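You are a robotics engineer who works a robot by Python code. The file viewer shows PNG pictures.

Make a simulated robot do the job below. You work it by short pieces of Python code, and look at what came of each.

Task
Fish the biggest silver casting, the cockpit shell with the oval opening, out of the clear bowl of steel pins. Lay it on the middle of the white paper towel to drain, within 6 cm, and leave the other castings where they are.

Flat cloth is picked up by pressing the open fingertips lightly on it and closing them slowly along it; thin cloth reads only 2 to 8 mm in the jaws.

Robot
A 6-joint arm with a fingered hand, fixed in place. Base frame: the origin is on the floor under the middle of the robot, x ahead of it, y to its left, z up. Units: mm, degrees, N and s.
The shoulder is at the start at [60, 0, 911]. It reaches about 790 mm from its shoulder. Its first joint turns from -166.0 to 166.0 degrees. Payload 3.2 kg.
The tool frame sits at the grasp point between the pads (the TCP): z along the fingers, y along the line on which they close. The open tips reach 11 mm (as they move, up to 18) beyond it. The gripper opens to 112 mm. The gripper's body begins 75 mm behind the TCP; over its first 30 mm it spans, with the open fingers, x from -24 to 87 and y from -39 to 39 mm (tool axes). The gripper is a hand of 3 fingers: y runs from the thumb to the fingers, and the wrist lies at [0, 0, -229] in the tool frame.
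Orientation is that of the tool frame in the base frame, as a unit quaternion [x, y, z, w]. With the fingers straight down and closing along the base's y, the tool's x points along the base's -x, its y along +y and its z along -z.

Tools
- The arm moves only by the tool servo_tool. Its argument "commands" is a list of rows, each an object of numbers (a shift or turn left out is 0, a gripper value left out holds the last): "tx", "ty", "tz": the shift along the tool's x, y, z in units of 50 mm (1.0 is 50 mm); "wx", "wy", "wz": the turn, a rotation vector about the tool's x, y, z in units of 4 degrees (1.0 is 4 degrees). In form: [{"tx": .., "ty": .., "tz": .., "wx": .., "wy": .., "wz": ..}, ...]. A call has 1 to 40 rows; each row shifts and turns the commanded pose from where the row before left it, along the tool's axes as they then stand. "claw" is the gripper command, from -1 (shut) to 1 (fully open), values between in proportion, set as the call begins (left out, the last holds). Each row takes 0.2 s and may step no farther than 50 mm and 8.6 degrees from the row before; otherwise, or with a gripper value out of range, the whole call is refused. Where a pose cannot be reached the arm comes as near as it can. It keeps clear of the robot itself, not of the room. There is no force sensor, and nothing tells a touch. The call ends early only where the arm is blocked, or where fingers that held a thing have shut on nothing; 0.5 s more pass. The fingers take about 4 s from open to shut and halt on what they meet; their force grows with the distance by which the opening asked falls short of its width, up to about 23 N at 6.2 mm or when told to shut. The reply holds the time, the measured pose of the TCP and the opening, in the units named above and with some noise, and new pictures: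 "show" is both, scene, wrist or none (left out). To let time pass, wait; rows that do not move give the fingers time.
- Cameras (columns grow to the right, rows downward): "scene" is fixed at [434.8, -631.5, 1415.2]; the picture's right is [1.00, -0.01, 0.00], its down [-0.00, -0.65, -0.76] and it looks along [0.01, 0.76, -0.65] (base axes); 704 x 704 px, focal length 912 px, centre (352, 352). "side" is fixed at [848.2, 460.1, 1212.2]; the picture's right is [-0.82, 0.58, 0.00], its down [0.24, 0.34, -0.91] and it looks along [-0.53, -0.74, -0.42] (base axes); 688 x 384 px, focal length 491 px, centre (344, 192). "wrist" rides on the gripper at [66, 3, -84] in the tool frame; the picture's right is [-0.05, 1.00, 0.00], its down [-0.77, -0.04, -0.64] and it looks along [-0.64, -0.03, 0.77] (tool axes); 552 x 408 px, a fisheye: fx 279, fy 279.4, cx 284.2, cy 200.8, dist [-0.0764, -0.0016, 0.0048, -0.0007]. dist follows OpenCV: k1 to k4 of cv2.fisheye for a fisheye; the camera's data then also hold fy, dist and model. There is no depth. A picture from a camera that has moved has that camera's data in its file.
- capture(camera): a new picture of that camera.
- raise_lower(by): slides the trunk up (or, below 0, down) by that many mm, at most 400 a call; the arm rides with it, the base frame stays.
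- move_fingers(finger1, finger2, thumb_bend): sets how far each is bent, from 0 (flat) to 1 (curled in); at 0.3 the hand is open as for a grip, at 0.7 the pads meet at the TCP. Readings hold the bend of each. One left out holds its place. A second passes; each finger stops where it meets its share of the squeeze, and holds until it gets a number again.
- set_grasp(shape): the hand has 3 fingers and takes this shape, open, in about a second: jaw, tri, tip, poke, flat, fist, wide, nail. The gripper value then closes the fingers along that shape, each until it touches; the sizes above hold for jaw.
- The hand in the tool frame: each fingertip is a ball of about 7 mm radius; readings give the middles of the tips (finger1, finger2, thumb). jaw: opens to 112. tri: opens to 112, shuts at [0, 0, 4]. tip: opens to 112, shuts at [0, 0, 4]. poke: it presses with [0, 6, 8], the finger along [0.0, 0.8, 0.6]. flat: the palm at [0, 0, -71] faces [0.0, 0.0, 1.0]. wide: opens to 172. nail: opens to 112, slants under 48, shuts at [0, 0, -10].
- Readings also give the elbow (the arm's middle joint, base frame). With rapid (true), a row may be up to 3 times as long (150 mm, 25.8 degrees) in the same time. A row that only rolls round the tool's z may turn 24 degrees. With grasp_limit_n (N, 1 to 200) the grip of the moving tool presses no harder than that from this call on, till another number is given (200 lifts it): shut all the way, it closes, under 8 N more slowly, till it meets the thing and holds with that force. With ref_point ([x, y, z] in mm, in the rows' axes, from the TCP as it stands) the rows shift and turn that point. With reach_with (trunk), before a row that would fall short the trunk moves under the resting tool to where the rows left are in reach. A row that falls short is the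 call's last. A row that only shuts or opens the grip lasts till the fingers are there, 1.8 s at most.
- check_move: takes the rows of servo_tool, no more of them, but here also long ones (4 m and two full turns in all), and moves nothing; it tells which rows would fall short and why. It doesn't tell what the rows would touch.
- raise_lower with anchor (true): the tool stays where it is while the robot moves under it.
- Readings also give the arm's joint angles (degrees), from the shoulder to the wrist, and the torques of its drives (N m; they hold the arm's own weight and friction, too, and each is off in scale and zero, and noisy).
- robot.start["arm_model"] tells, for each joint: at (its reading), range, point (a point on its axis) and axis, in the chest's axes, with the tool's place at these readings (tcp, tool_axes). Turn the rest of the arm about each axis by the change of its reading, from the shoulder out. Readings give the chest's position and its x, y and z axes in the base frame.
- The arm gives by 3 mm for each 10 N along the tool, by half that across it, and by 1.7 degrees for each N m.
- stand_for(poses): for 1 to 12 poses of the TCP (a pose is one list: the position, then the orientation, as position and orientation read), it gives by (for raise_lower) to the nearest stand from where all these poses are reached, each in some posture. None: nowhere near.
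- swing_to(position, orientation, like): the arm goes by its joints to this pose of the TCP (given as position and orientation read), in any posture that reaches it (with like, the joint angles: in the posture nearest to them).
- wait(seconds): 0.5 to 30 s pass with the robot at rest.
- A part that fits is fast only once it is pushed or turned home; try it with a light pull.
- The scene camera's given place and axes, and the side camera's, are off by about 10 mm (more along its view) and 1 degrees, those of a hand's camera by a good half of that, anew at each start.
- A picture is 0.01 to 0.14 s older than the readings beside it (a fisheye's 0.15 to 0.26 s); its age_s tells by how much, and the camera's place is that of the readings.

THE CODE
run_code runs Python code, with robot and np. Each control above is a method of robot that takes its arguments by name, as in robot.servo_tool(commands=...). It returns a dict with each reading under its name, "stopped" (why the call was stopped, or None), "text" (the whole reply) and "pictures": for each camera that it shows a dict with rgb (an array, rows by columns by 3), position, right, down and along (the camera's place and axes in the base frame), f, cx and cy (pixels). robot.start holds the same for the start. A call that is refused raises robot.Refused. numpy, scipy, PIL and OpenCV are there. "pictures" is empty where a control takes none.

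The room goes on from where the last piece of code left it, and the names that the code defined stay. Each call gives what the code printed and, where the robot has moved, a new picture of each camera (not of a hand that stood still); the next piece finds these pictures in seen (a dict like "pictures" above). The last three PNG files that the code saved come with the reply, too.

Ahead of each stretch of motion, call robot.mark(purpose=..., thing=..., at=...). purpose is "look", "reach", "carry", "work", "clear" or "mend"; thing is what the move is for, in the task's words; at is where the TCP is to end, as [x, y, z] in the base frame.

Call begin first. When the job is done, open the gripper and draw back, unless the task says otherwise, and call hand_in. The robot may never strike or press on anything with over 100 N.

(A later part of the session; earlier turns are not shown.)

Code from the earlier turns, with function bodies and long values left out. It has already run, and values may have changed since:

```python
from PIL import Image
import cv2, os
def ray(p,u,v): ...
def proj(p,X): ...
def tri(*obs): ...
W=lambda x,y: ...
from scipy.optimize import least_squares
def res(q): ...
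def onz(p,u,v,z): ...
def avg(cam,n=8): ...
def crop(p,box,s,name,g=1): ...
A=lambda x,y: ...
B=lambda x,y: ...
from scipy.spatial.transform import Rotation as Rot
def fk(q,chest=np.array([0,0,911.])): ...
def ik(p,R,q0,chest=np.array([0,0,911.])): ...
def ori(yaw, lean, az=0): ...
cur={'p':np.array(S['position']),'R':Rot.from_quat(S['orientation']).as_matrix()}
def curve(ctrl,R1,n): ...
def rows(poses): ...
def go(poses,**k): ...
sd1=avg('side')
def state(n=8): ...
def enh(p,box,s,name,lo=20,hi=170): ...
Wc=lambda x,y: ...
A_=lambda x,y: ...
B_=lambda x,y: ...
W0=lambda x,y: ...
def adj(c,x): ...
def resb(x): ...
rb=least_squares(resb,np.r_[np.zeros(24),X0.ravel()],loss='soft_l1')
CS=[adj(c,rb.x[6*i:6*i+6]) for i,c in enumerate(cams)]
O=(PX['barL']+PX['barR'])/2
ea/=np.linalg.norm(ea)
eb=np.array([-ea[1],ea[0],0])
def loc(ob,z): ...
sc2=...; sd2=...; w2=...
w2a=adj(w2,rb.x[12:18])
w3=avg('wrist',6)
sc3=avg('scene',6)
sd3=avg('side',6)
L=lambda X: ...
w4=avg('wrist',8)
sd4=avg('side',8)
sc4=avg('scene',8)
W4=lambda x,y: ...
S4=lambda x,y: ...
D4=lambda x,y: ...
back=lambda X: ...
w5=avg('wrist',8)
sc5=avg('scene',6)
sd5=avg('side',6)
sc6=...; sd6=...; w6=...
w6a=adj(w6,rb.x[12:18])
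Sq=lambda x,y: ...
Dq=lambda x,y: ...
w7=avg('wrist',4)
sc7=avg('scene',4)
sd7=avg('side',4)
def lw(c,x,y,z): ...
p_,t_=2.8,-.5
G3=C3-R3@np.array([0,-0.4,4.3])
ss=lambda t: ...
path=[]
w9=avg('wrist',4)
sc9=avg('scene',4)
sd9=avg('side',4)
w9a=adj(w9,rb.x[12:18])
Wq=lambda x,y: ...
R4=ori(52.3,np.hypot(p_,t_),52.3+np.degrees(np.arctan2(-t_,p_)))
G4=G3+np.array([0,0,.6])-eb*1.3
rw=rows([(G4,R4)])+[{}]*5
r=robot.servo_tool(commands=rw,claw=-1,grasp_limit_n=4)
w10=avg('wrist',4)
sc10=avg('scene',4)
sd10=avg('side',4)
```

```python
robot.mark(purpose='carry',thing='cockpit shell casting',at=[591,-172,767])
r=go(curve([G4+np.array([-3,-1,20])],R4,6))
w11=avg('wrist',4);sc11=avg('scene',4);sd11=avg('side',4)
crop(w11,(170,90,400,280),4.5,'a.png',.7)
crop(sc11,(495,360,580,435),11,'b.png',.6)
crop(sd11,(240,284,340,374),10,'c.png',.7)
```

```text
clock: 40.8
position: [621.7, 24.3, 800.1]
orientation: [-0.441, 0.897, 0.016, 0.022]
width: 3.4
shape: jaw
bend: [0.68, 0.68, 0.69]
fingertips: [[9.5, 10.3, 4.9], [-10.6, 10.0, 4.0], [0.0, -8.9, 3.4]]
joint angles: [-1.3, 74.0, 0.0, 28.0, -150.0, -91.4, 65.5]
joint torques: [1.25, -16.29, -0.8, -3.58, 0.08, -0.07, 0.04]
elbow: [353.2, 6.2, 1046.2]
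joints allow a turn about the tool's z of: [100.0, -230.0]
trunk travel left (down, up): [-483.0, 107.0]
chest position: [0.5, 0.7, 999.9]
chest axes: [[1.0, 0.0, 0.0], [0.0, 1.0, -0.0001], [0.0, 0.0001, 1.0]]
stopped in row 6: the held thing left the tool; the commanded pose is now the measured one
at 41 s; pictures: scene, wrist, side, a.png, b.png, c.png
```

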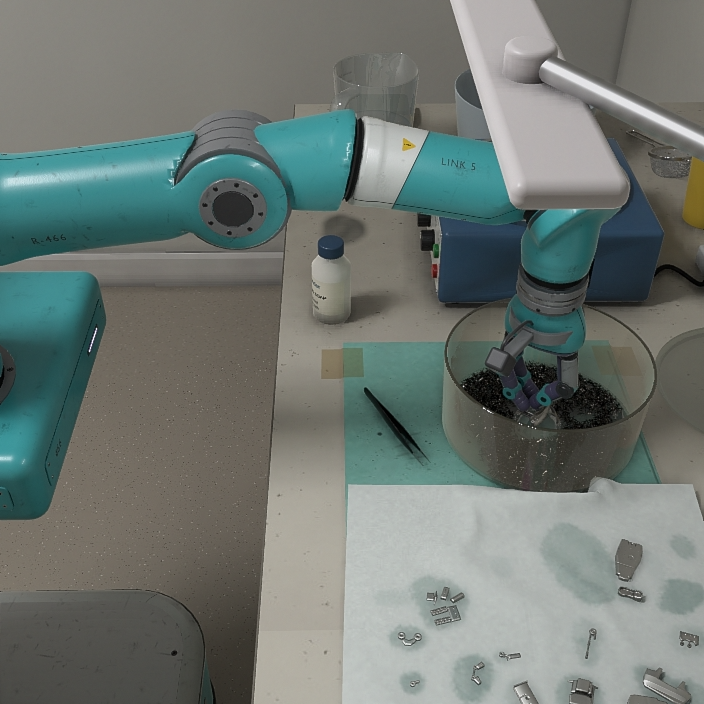

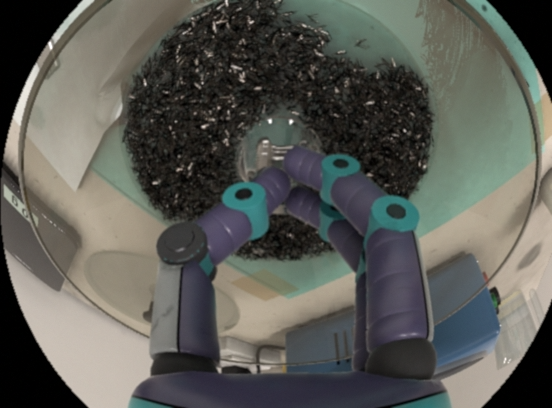

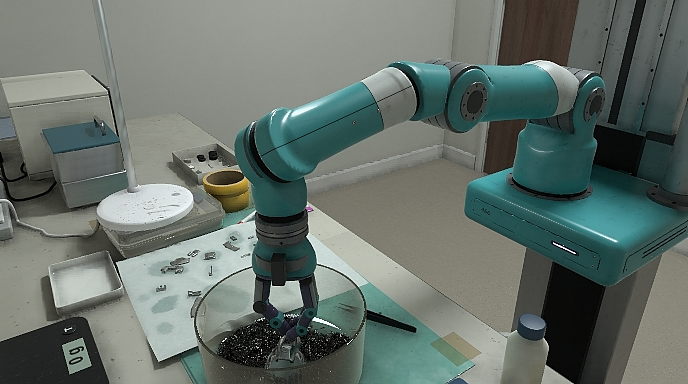

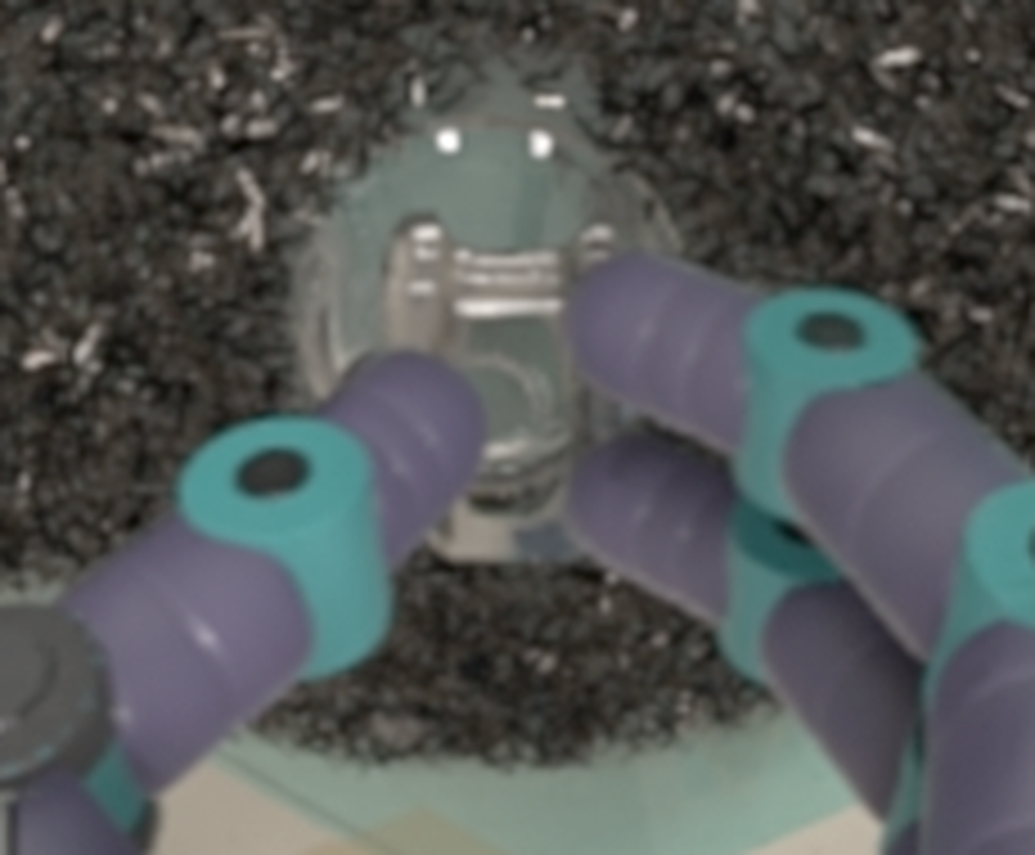

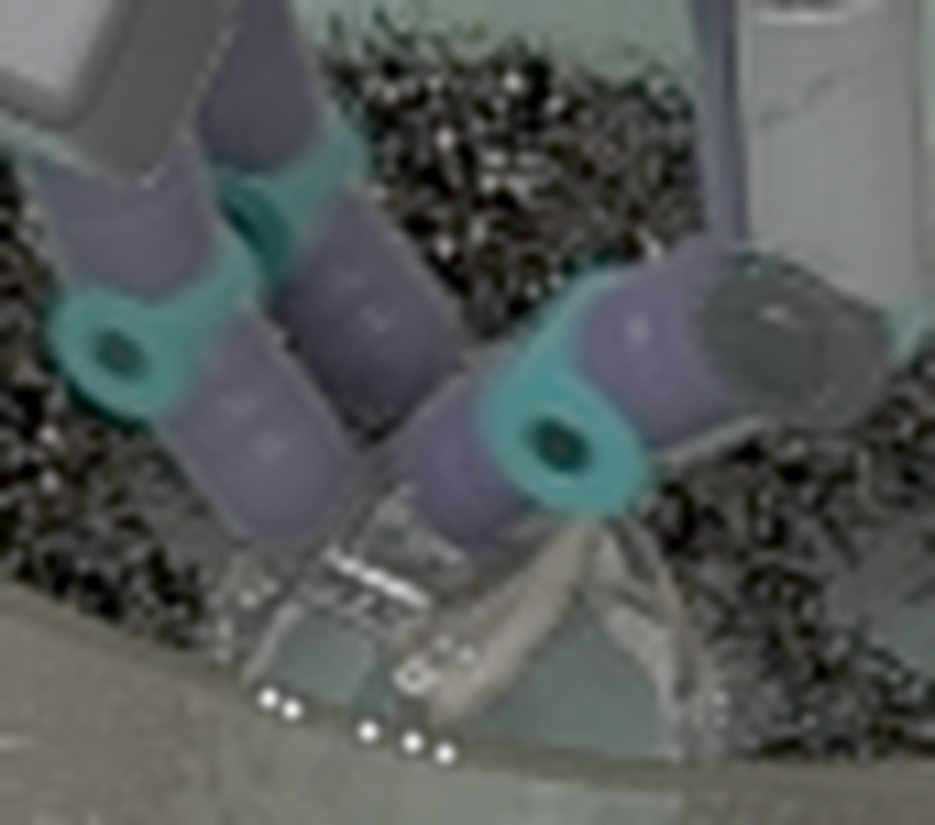

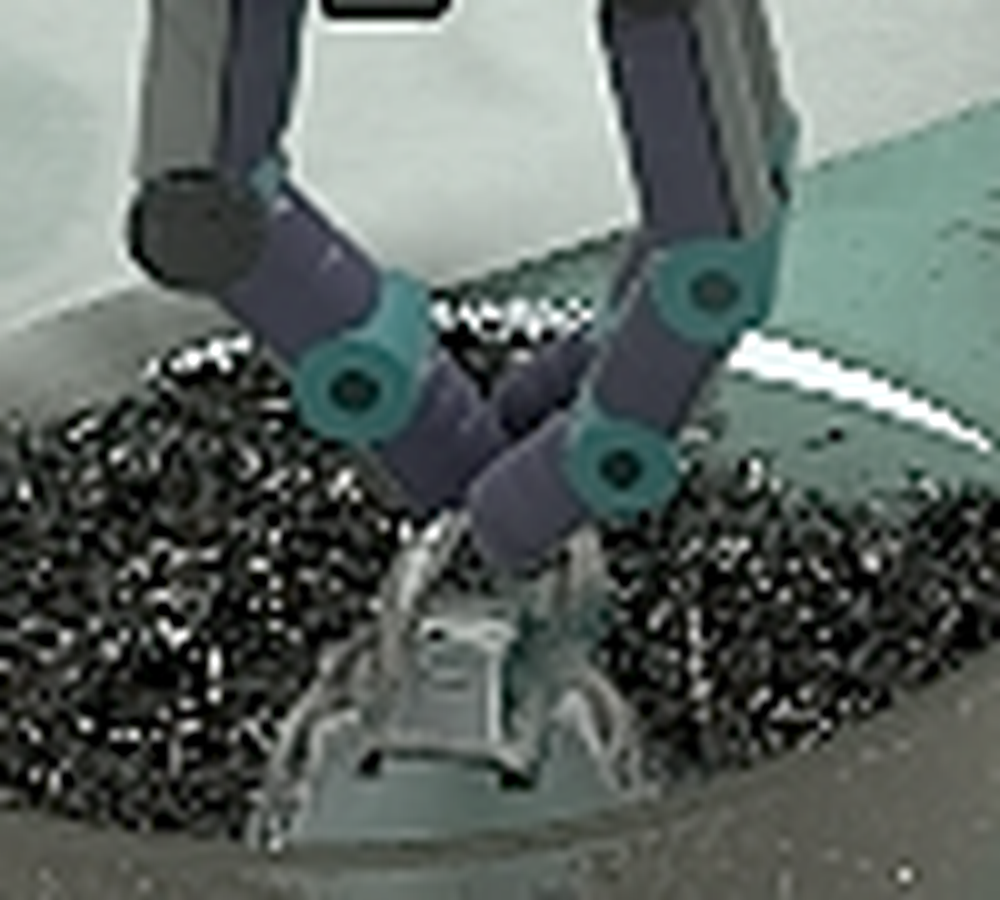

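```python
def shift(p,q,box):
    x0,y0,x1,y1=box
    a=cv2.cvtColor(p['rgb'],cv2.COLOR_RGB2GRAY).astype(np.float32);b=cv2.cvtColor(q['rgb'],cv2.COLOR_RGB2GRAY).astype(np.float32)
    M=np.array([[1,0,x0],[0,1,y0]],np.float32)
    _,M=cv2.findTransformECC(a[y0:y1,x0:x1],b,M,cv2.MOTION_TRANSLATION,(3,200,1e-6),None,3)
    return (M[:,2]-[x0,y0]).round(2)
for n,(a,b,c,d) in {'try1':(sd2,sd3,sc2,sc3),'try1 reopen':(sd2,sd5,sc2,sc5),'try2':(sd6,sd7,sc6,sc7),'try3':(sd9,sd10,sc9,sc10)}.items():
    print(n,'side hand',shift(a,b,(262,262,308,292)),'side flange',shift(a,b,(264,228,304,256)),'side wrist',shift(a,b,(240,125,300,190)),'scene hand',shift(c,d,(515,330,575,362)))
def flow(p,q):
    a=cv2.cvtColor(p['rgb'],cv2.COLOR_RGB2GRAY);b=cv2.cvtColor(q['rgb'],cv2.COLOR_RGB2GRAY)
    m=np.zeros(a.shape,np.uint8);m[15:110,160:330]=255;m[70:170,120:215]=255;m[80:140,340:440]=255;m[245:272,235:340]=255;m[170:200,120:165]=255;m[140:190,425:450]=255
    p0=cv2.goodFeaturesToTrack(a,400,.005,4,mask=m);p1,st,_=cv2.calcOpticalFlowPyrLK(a,b,p0,None,winSize=(15,15))
    p0=p0[st==1];p1=p1[st==1];pa=adj(p,rb.x[12:18]);X=np.array([onz(pa,u,v,761) for u,v in p0])
    f=least_squares(lambda x:(proj(adj(pa,x),X)-p1).ravel(),np.zeros(6),loss='cauchy',f_scale=.3)
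    M=Rot.from_rotvec(np.radians(f.x[3:])).as_matrix();t=np.array([625,25,776.]);d=M@(t-pa['position'])+pa['position']+f.x[:3]-t
    return np.round([d@ea,d@eb,d[2]],2),f.x[3:].round(2)
for n,(a,b) in {'try1':(w2,w3),'try1 later':(w2,w4),'reopen':(w2,w5),'try2':(w6,w7),'try3':(w9,w10)}.items():print(n,flow(a,b))
for q in([-1.5,77.2,0,25.6,-150.5,-90.3,66.2],[-1.4,78.2,0,23.1,-149.7,-92.2,66.0]):print(fk(q,np.array([.5,.6,1000]))[0])
def mont(ps,box,s,name,g=.65):
    ims=[Image.fromarray((255*(p['rgb']/255.)**g).astype(np.uint8)).crop(box) for p in ps]
    ims=[i.resize((i.width*s,i.height*s),Image.LANCZOS) for i in ims];w,h=ims[0].size
    M=Image.new('RGB',(2*w,h*((len(ims)+1)//2)))
    for k,i in enumerate(ims):M.paste(i,(k%2*w,k//2*h))
    M.save(name)
mont([sd9,sd10,sd7,sd4],(256,322,320,372),11,'a.png')
mont([w9,w10,w7,w4],(215,125,355,245),5,'b.png')
mont([sc9,sc10,sc7,sc4],(500,382,572,438),10,'c.png',.55)
```

```text
try1 side hand [ 0.25 -0.59] side flange [ 0.53 -0.73] side wrist [ 0.26 -0.51] scene hand [-0.15 -0.51]
try1 reopen side hand [ 0.04 -0.02] side flange [0.3  0.03] side wrist [-0.01 -0.03] scene hand [-0.03 -0.03]
try2 side hand [ 0.17 -0.62] side flange [ 0.41 -0.58] side wrist [ 0.32 -0.62] scene hand [-0.23 -0.6 ]
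try3 side hand [-0.92 -1.16] side flange [-1.34 -1.23] side wrist [-1.25 -1.21] scene hand [ 2.19 -0.16]
try1 (array([-0.51, -0.32,  0.54]), array([-0.05, -0.02, -0.  ]))
try1 later (array([-0.47, -0.11,  0.82]), array([ 0.01, -0.05,  0.01]))
reopen (array([-0.13, -0.07, -0.  ]), array([-0.03,  0.01,  0.02]))
try2 (array([-0.16, -0.2 ,  0.8 ]), array([ 0.3 ,  0.09, -0.01]))
try3 (array([-0.08, -1.27,  0.55]), array([-0.08,  0.06,  0.98]))
[623.97956487  26.14048892 779.23416703]
[625.23546071  25.36801576 780.94734529]
at 41 s; pictures: a.png, b.png, c.png
```

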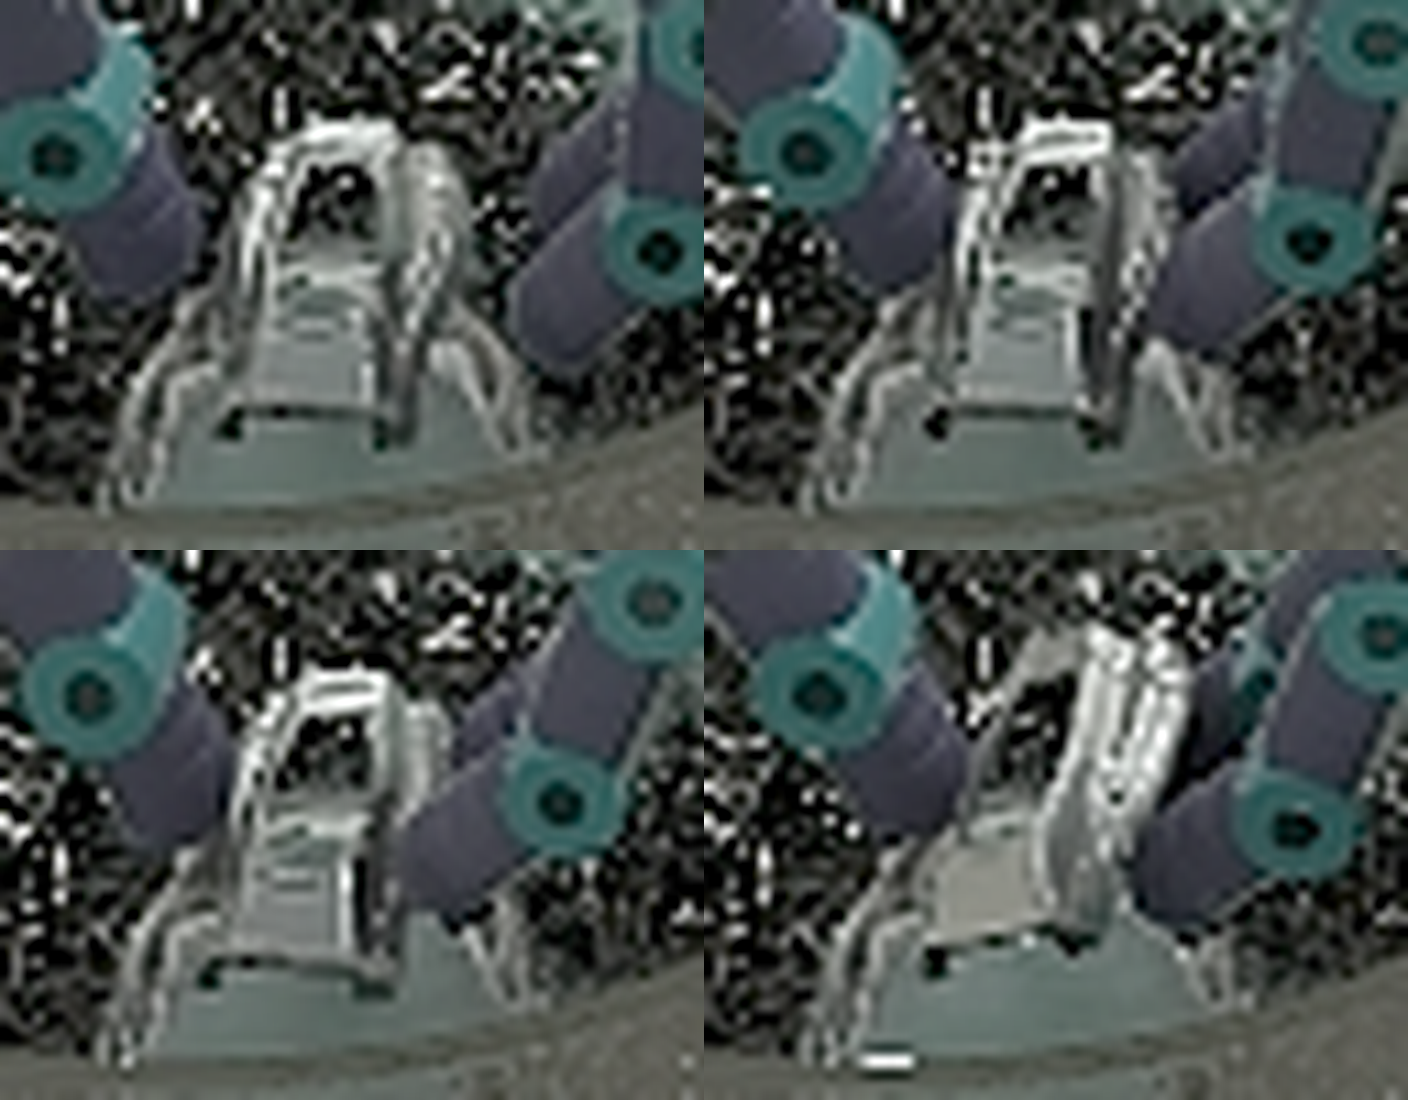

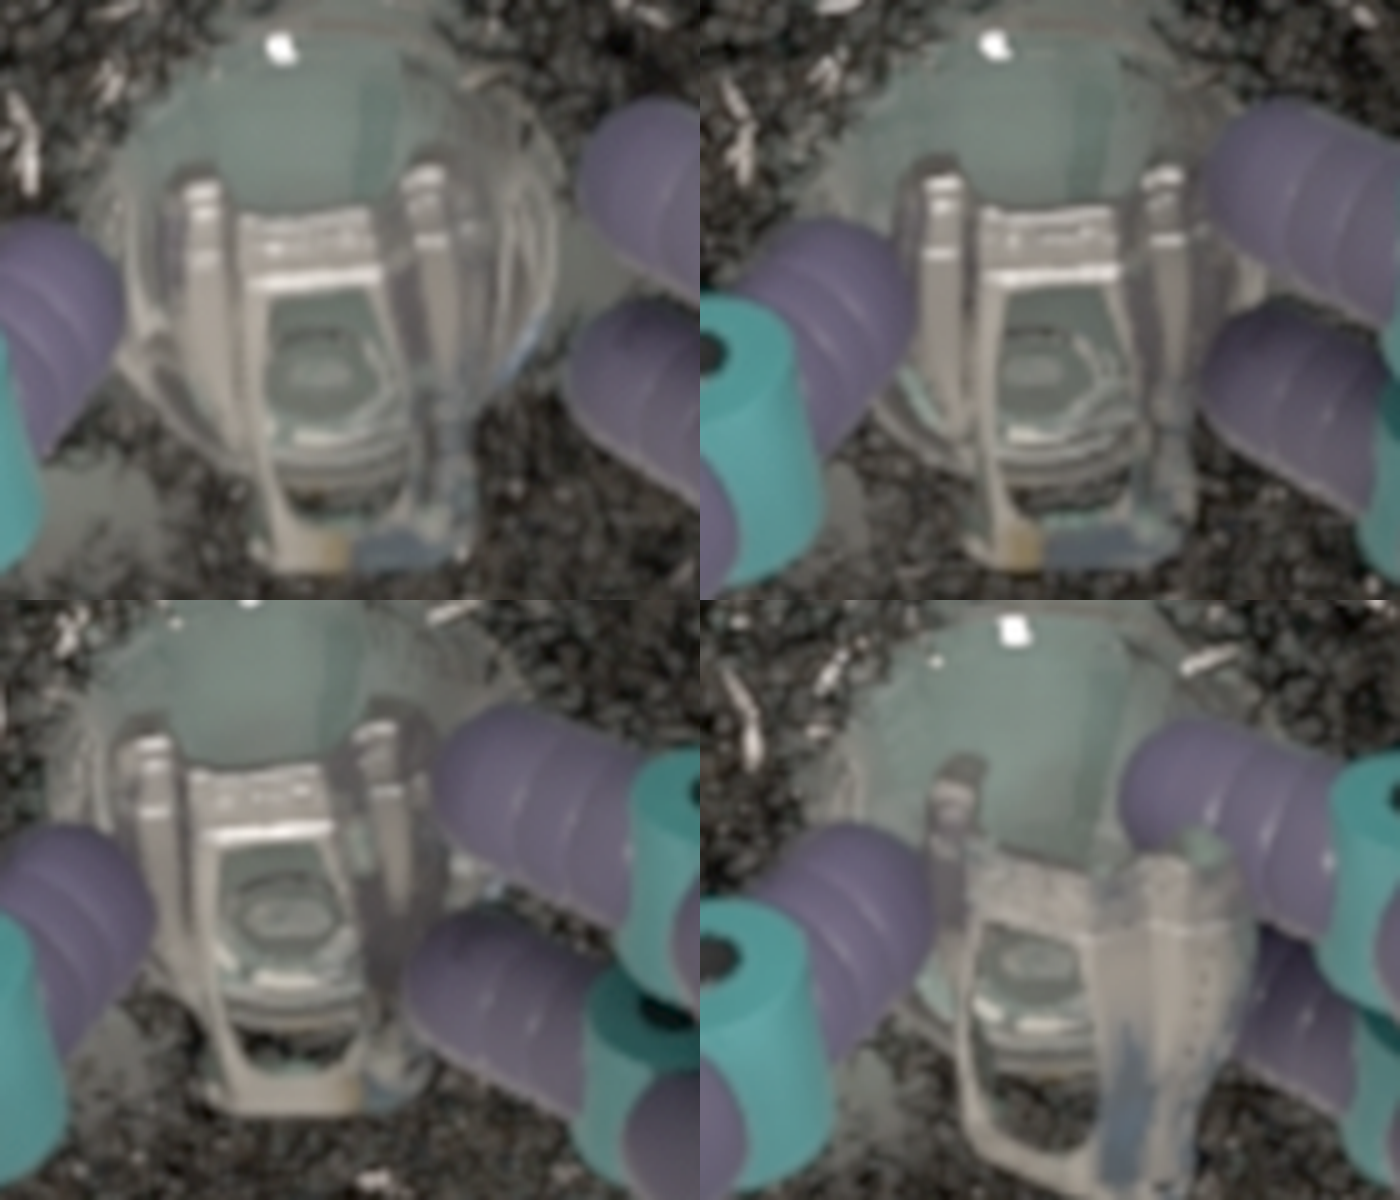

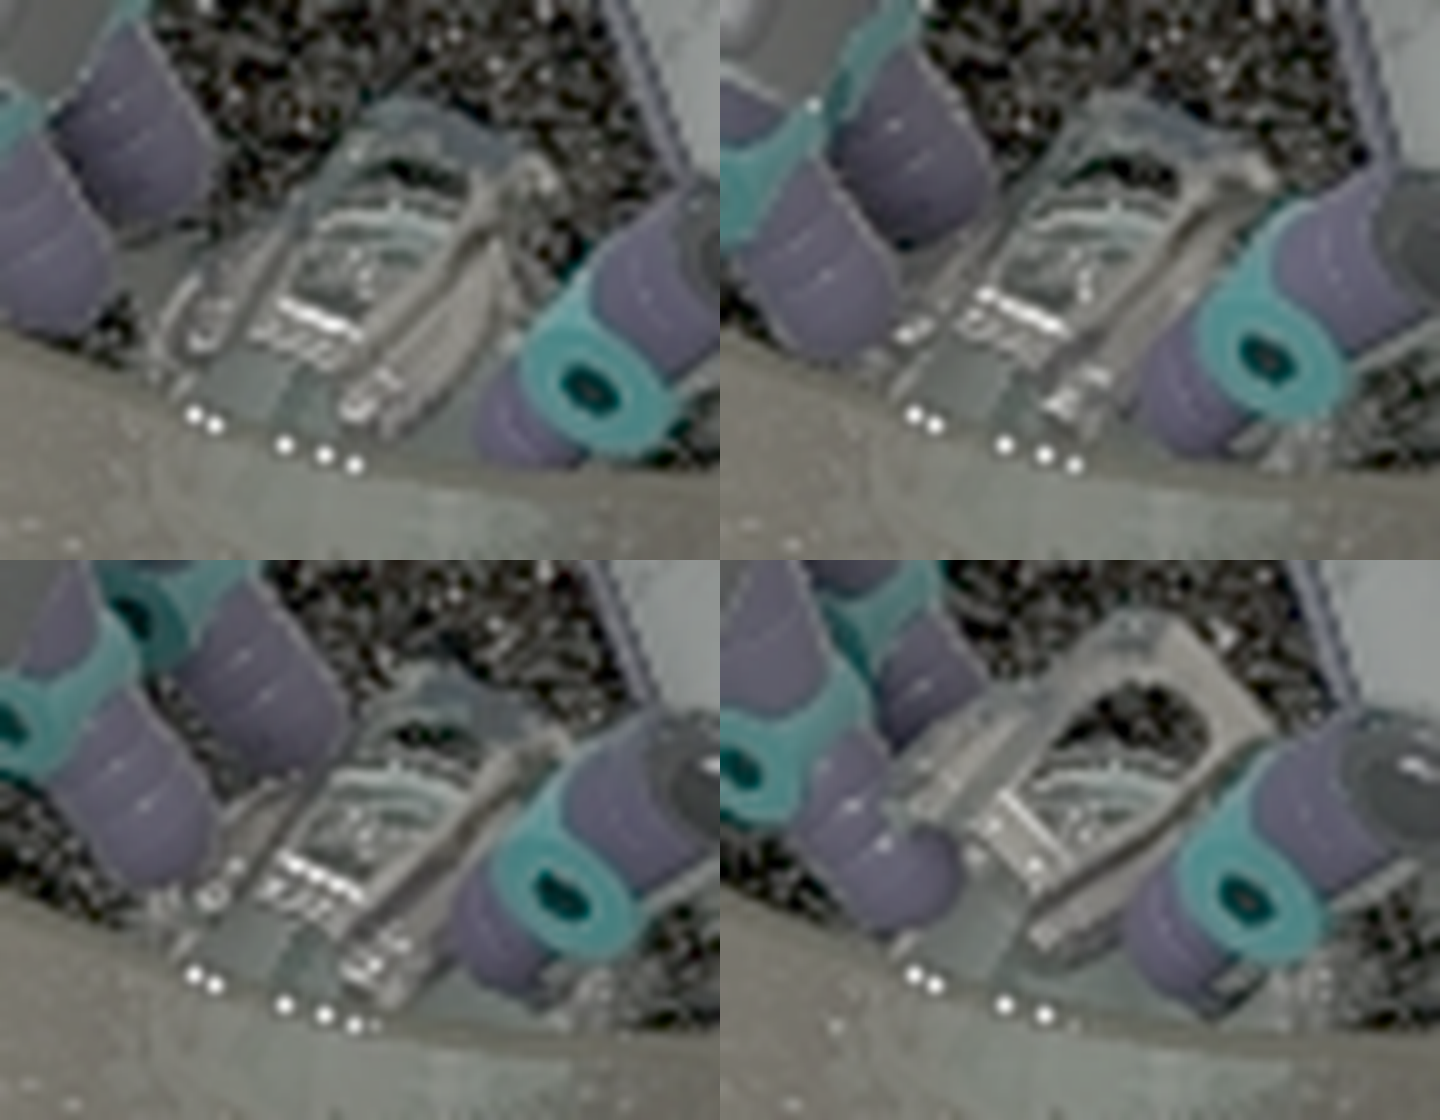

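```python
from PIL import ImageDraw
Wm=lambda x,y:(w9a,215+x/5-.5,125+y/5-.5);Dm=lambda x,y:(CS[1],256+x/11,322+y/11)
Wm=lambda x,y:(w9a,215+x/5,125+y/5)
sil={'wl':[Wm(*a) for a in[(80,240),(95,310),(130,385),(180,440),(240,472)]],'wr':[Wm(*a) for a in[(560,230),(552,300),(520,365),(480,415)]],'wf':[Wm(330,492)],
'dl':[Dm(*a) for a in[(95,490),(125,410),(168,342),(215,288)]],'dr':[Dm(*a) for a in[(535,440),(505,375),(472,332)]]}
print('dimple',[L(onz(w9a,215+328/5,125+372/5,z)).round(1) for z in(771,773,775)])
hc=np.array([20.8,0.0])
sx=22;im=Image.new('RGB',(40*sx,42*sx),'white');d=ImageDraw.Draw(im);PXY=lambda r_,z:(r_*sx,(792-z)*sx)
for k in range(0,41,5):d.line([PXY(k,750),PXY(k,792)],fill=(220,220,220));d.text(PXY(k,751),str(k),fill=0)
for k in range(750,792,5):d.line([PXY(0,k),PXY(40,k)],fill=(220,220,220));d.text(PXY(0,k),str(k),fill=0)
for (n,ob),col in zip(sil.items(),('red','orange','magenta','blue','cyan')):
    for c_,u,v in ob:
        d.line([PXY(np.linalg.norm(L(onz(c_,u,v,z))[:2]-hc),z) for z in np.arange(750,792,.5)],fill=col)
for n,(a,b,z) in {'th1':(12.4,-14.9,776),'f2_1':(21.5,18.5,773.9),'th2':(14.4,-17.8,776.9),'f2_2':(24.2,16.3,778.7),'th3':(10.8,-16.4,774.5),'f2_3':(19,20.3,775.2)}.items():
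    r_=np.hypot(a-hc[0],b-hc[1]);d.ellipse([*PXY(r_-7,z+7),*PXY(r_+7,z-7)],outline='green');d.text(PXY(r_,z),n,fill='black')
im.save('a.png')
crop(sd1,(250,255,345,305),12,'b.png',.6)
crop(sd11,(262,305,318,350),20,'c.png',.55)
```

```text
dimple [array([2.15e+01, 4.00e-01, 7.71e+02]), array([1.96e+01, 4.00e-01, 7.73e+02]), array([1.78e+01, 5.00e-01, 7.75e+02])]
at 41 s; pictures: a.png, b.png, c.png
```

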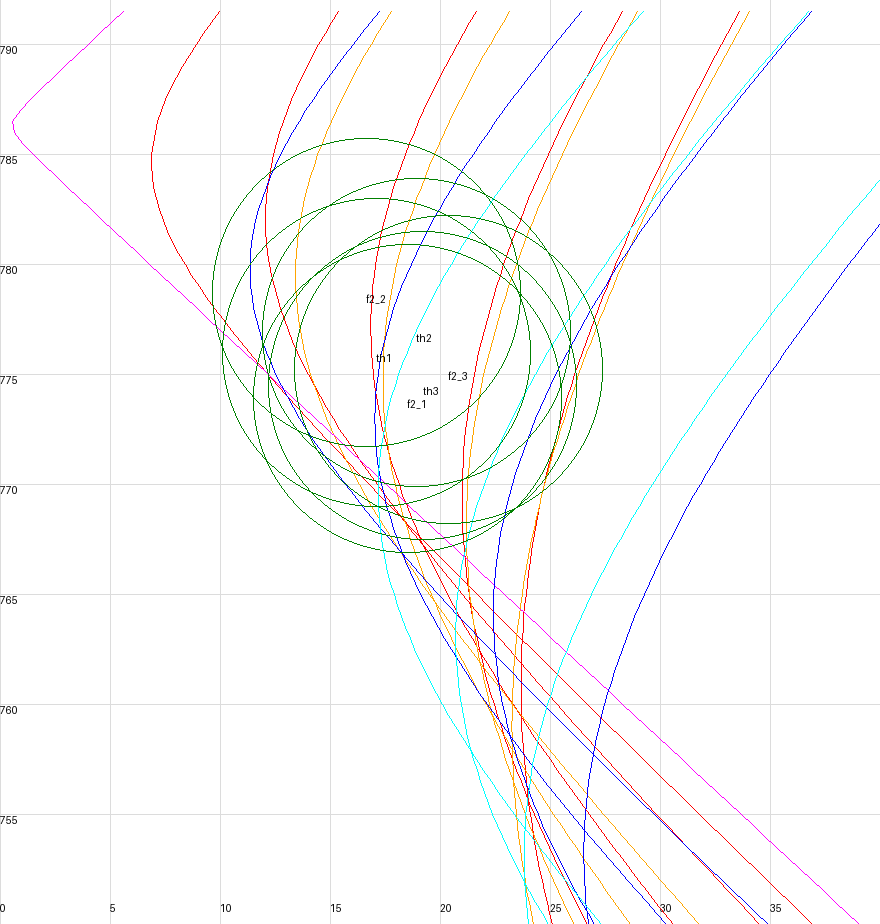

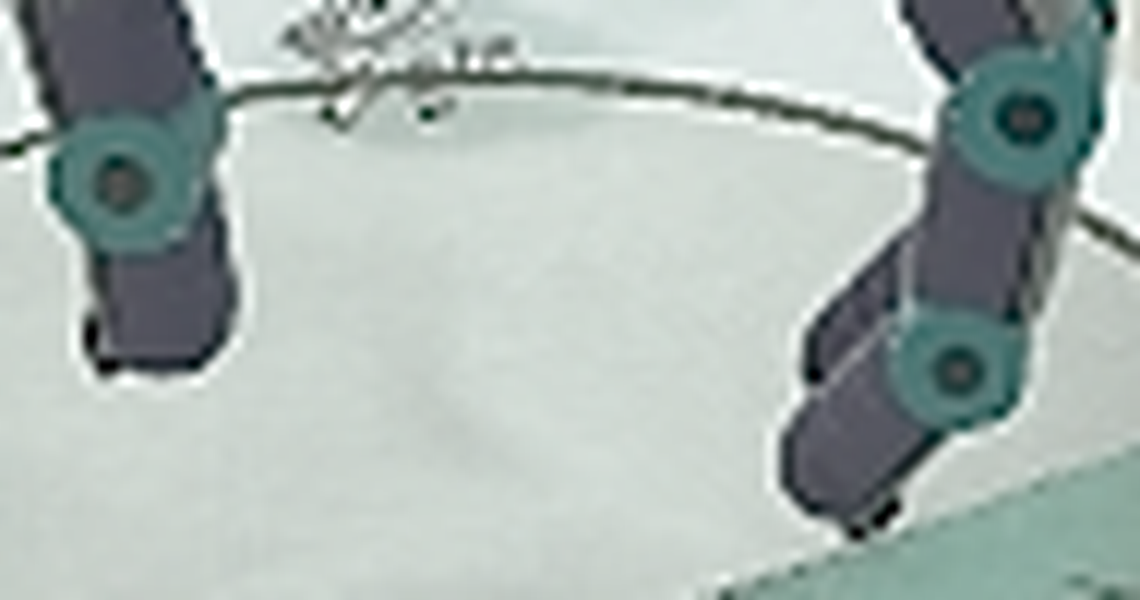

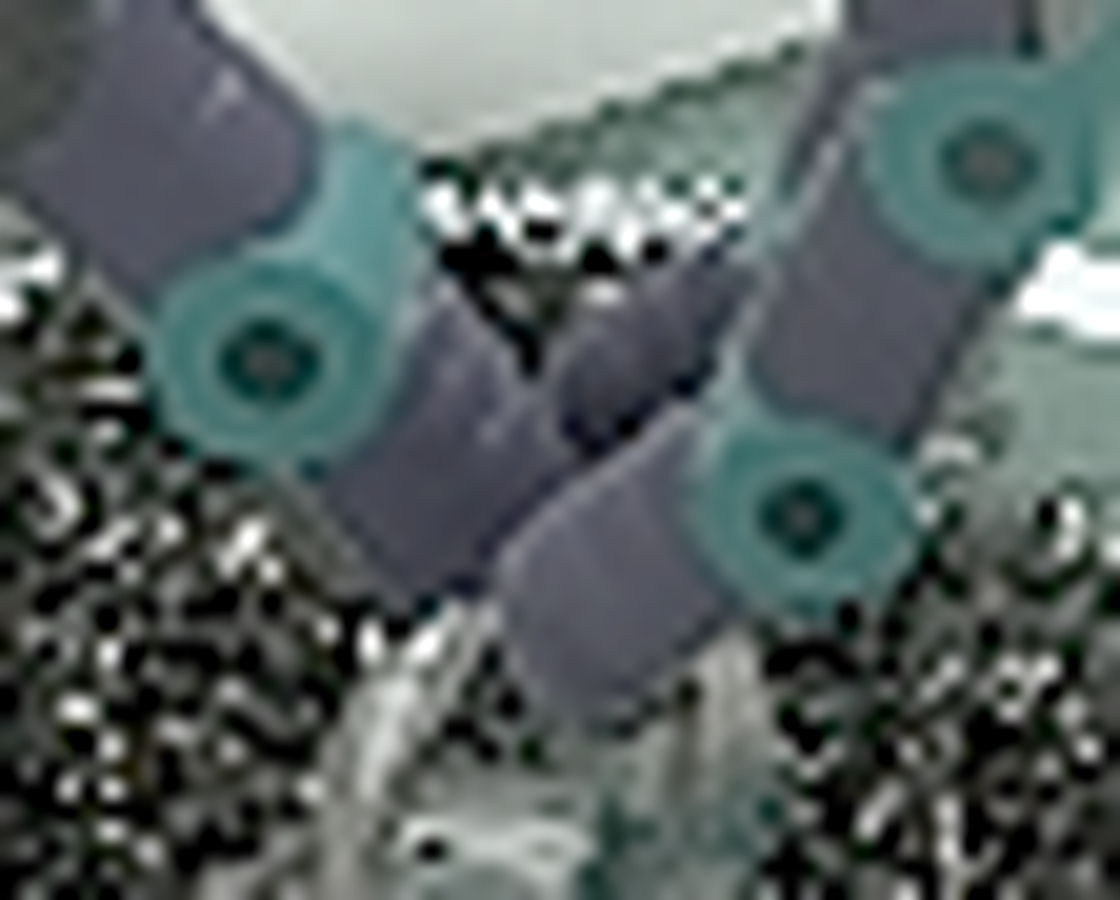

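```python
w10a=adj(w10,rb.x[12:18]);w11a=adj(w11,rb.x[12:18])
print('w10',lw(w10a,521,405,784),lw(w10a,421,324,778.5),lw(w10a,620,317,778.5),lw(w10a,540,668,779.7))
bar=lw(w11a,510,307,784);nose=lw(w11a,520,560,779.7)
print('w11',bar,lw(w11a,427,233,778.5),lw(w11a,597,235,778.5),nose)
tf=fk(r['joint angles'],np.array(r['chest position']))[0];print(tf,r['position'],L(G4))
cur['p']=(np.array(r['position'])+tf+np.array([0,-.9,0]))/2;cur['R']=R4
C5=O+ea*(bar[0]+8.8)+eb*(bar[1]+0.3);C5[2]=776.8
G5=C5-R4@np.array([0,-0.4,4.3]);print(L(G5))
path=[(cur['p']+(G5-cur['p'])*np.array([ss(i/10),ss(i/10),ss((i-5)/8)]),R4) for i in range(1,14)]
c=robot.check_move(commands=rows(path));print(c['text'])
if 'every row is in reach' in c['text']:
    robot.mark(purpose='mend',thing='cockpit shell casting',at=G5.round(1).tolist())
    r=go(path,claw=-0.36,grasp_limit_n=10)
    w12=avg('wrist',4);sc12=avg('scene',4);sd12=avg('side',4)
    print(flow(w10,w12),flow(w9,w12),fk(r['joint angles'],np.array(r['chest position']))[0])
    crop(w12,(170,90,400,280),4.5,'a.png',.7)
    crop(sc12,(495,380,580,445),12,'b.png',.6)
    crop(sd12,(240,294,340,384),10,'c.png',.7)
```

```text
w10 [  1.5   3.1 784. ] [ -2.8  -5.2 778.5] [ -3.5  11.4 778.5] [ 40.1   5.7 779.7]
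w11 [  1.7   2.3 784. ] [ -3.4  -5.7 778.5] [ -3.2  10.7 778.5] [ 40.1   3.8 779.7]
[621.91682994  24.48046171 799.27596999] [621.7, 24.3, 800.1] [ 10.77651053   0.85439867 780.49819195]
[ 10.27158414   2.95124373 781.09819195]
every row is in reach
fingertips at the last pose, as now bent (base frame): [[614.0, 21.0, 777.0], [626.0, 36.0, 778.0], [625.0, 24.0, 778.0]]
clock: 47.3
position: [623.8, 25.9, 781.3]
orientation: [-0.441, 0.897, 0.016, 0.022]
width: 35.7
shape: jaw
bend: [0.57, 0.57, 0.57]
fingertips: [[10.3, 24.6, 4.8], [-10.5, 25.6, 3.0], [0.7, -25.2, 3.6]]
joint angles: [-1.5, 76.3, 0.0, 27.0, -150.7, -89.7, 65.0]
joint torques: [0.76, -16.63, -0.77, -3.69, 0.01, -0.02, -0.02]
elbow: [349.7, 9.4, 1038.7]
joints allow a turn about the tool's z of: [100.0, -230.0]
trunk travel left (down, up): [-483.0, 107.0]
chest position: [0.5, 0.7, 1000.0]
chest axes: [[1.0, 0.0, 0.0], [0.0, 1.0, -0.0001], [0.0, 0.0001, 1.0]]
(array([-0.23,  2.14,  1.12]), array([-0.  , -0.04, -0.02])) (array([-0.32,  0.87,  1.64]), array([-0.09,  0.04,  0.96])) [623.0681467   26.34781403 781.5950625 ]
at 47 s; pictures: scene, wrist, side, a.png, b.png, c.png
```

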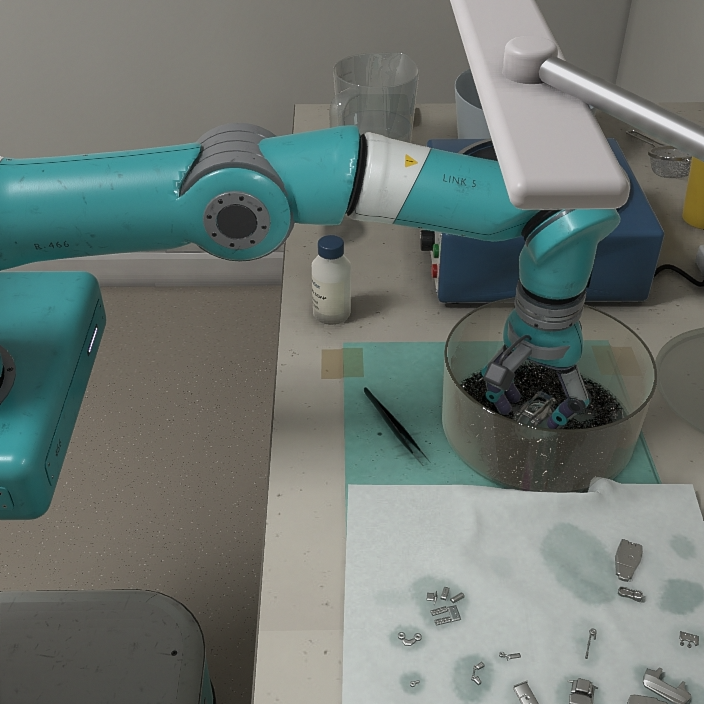

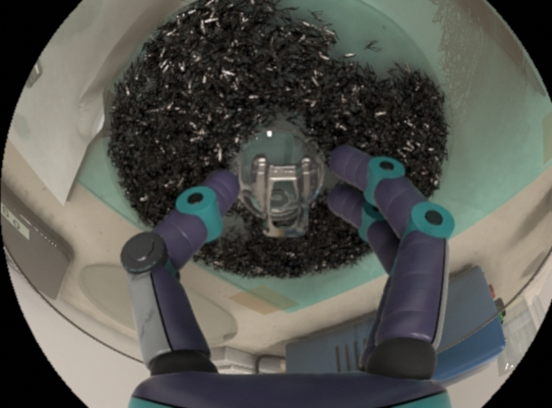

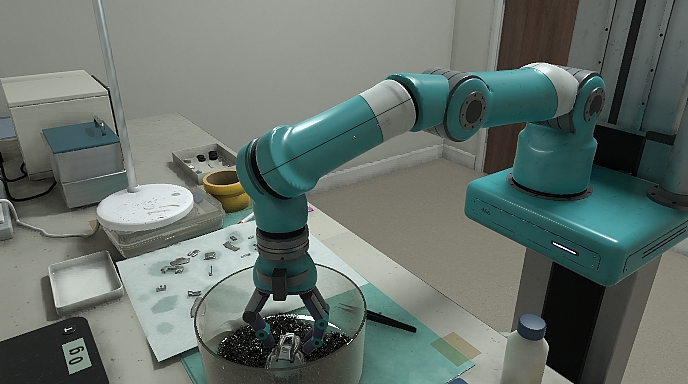

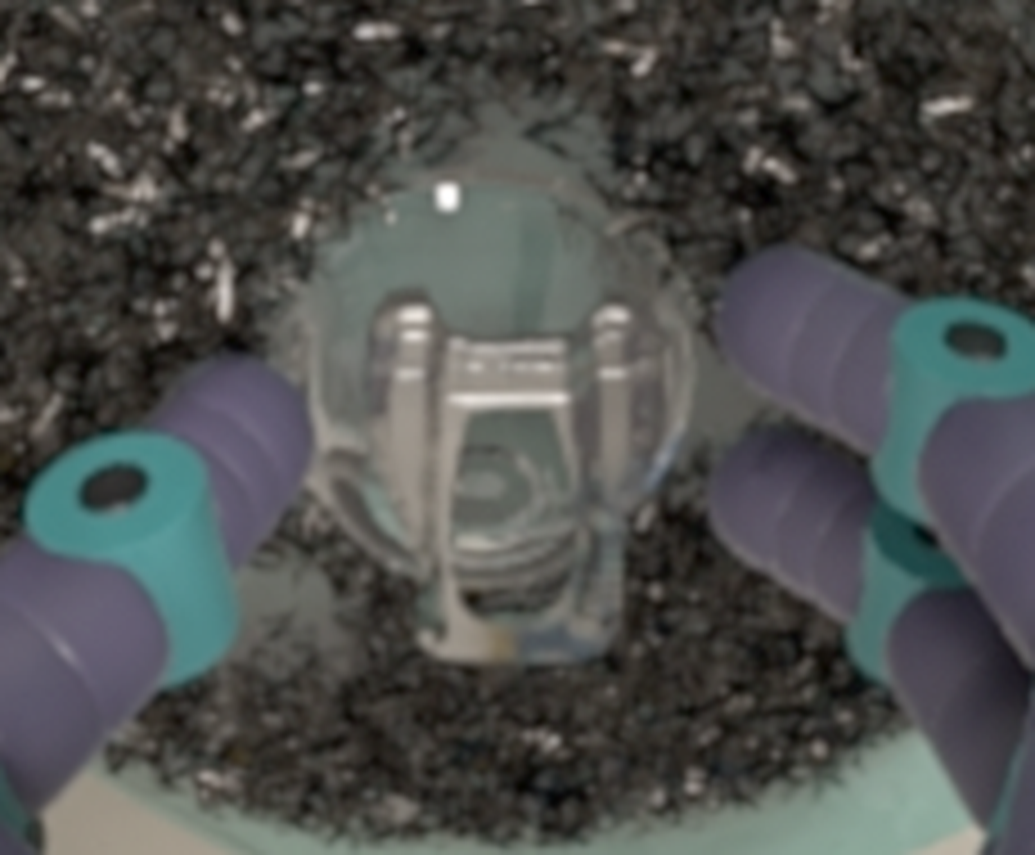

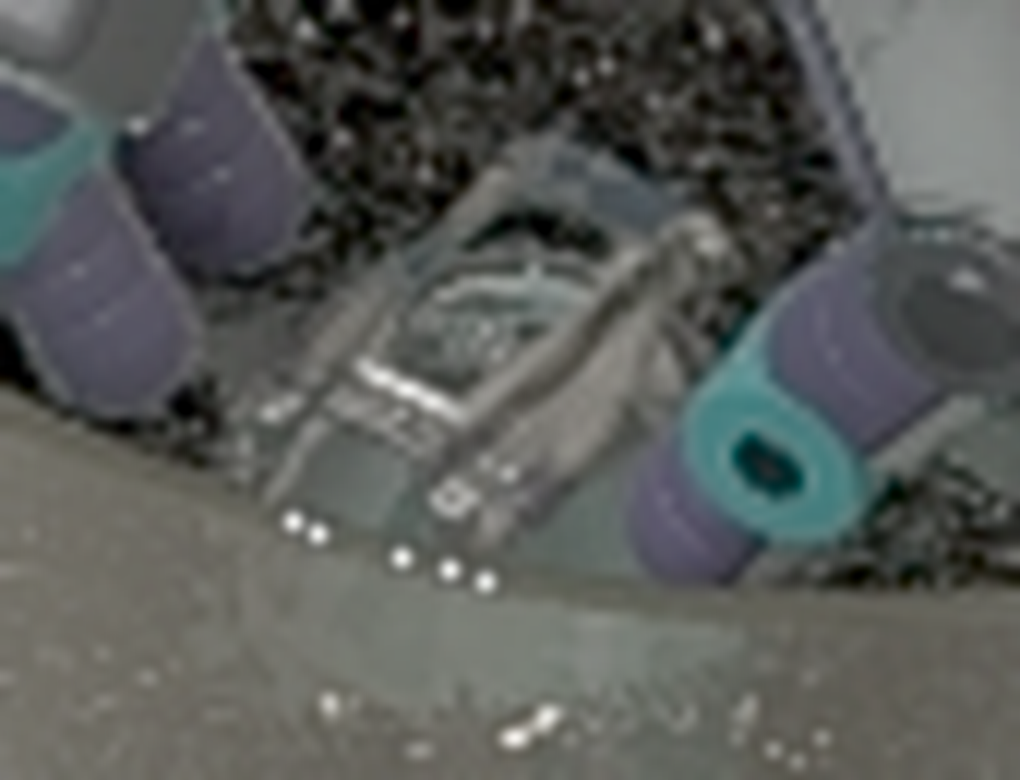

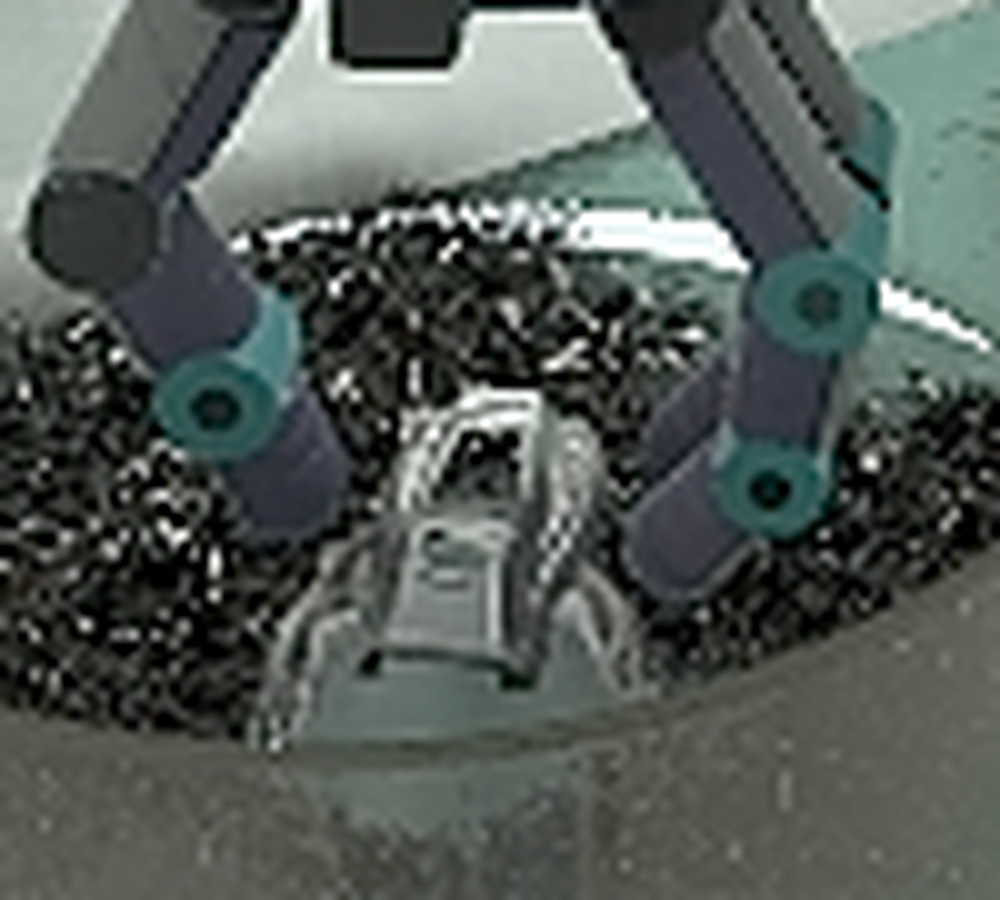

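```python
def brief(r):print(r['clock'],r['position'],r['width'],r['bend'],r['fingertips'],r['joint torques'][:4],fk(r['joint angles'],np.array(r['chest position']))[0].round(1),r['stopped'])
G6=G5-np.array([0,0,.6])
r=robot.servo_tool(commands=rows([(G6,R4)])+[{}]*4,claw=-1,grasp_limit_n=5);cur['p']=G6;brief(r)
ws_=[avg('wrist',2)];ds_=[avg('side',2)]
for i in range(3):
    r=robot.wait(seconds=.5);brief(r);ws_.append(avg('wrist',2));ds_.append(avg('side',2))
mont(ws_,(215,125,355,245),5,'a.png');mont(ds_,(256,322,320,372),11,'b.png')
```

```text
49.0 [623.8, 25.6, 780.2] 22.1 [0.62, 0.62, 0.62] [[10.1, 17.3, 5.2], [-8.8, 17.5, 3.4], [-0.1, -19.4, 2.3]] [0.38, -16.76, -0.85, -3.33] [623.1  26.  780.1] None
49.7 [623.8, 25.6, 780.2] 22.1 [0.62, 0.62, 0.62] [[10.1, 17.3, 5.2], [-8.8, 17.5, 3.4], [-0.1, -19.4, 2.3]] [0.49, -16.55, -0.81, -3.32] [623.4  26.  781.1] None
50.4 [623.8, 25.6, 780.2] 22.1 [0.62, 0.62, 0.62] [[10.1, 17.3, 5.2], [-8.8, 17.5, 3.4], [-0.1, -19.4, 2.3]] [0.46, -16.53, -0.71, -3.41] [623.4  26.  781.1] None
51.0 [623.8, 25.6, 780.2] 22.1 [0.62, 0.62, 0.62] [[10.1, 17.3, 5.2], [-8.8, 17.5, 3.4], [-0.1, -19.4, 2.3]] [0.49, -16.51, -0.75, -3.37] [623.4  26.  781.1] None
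at 51 s; pictures: scene, wrist, side, a.png, b.png
```

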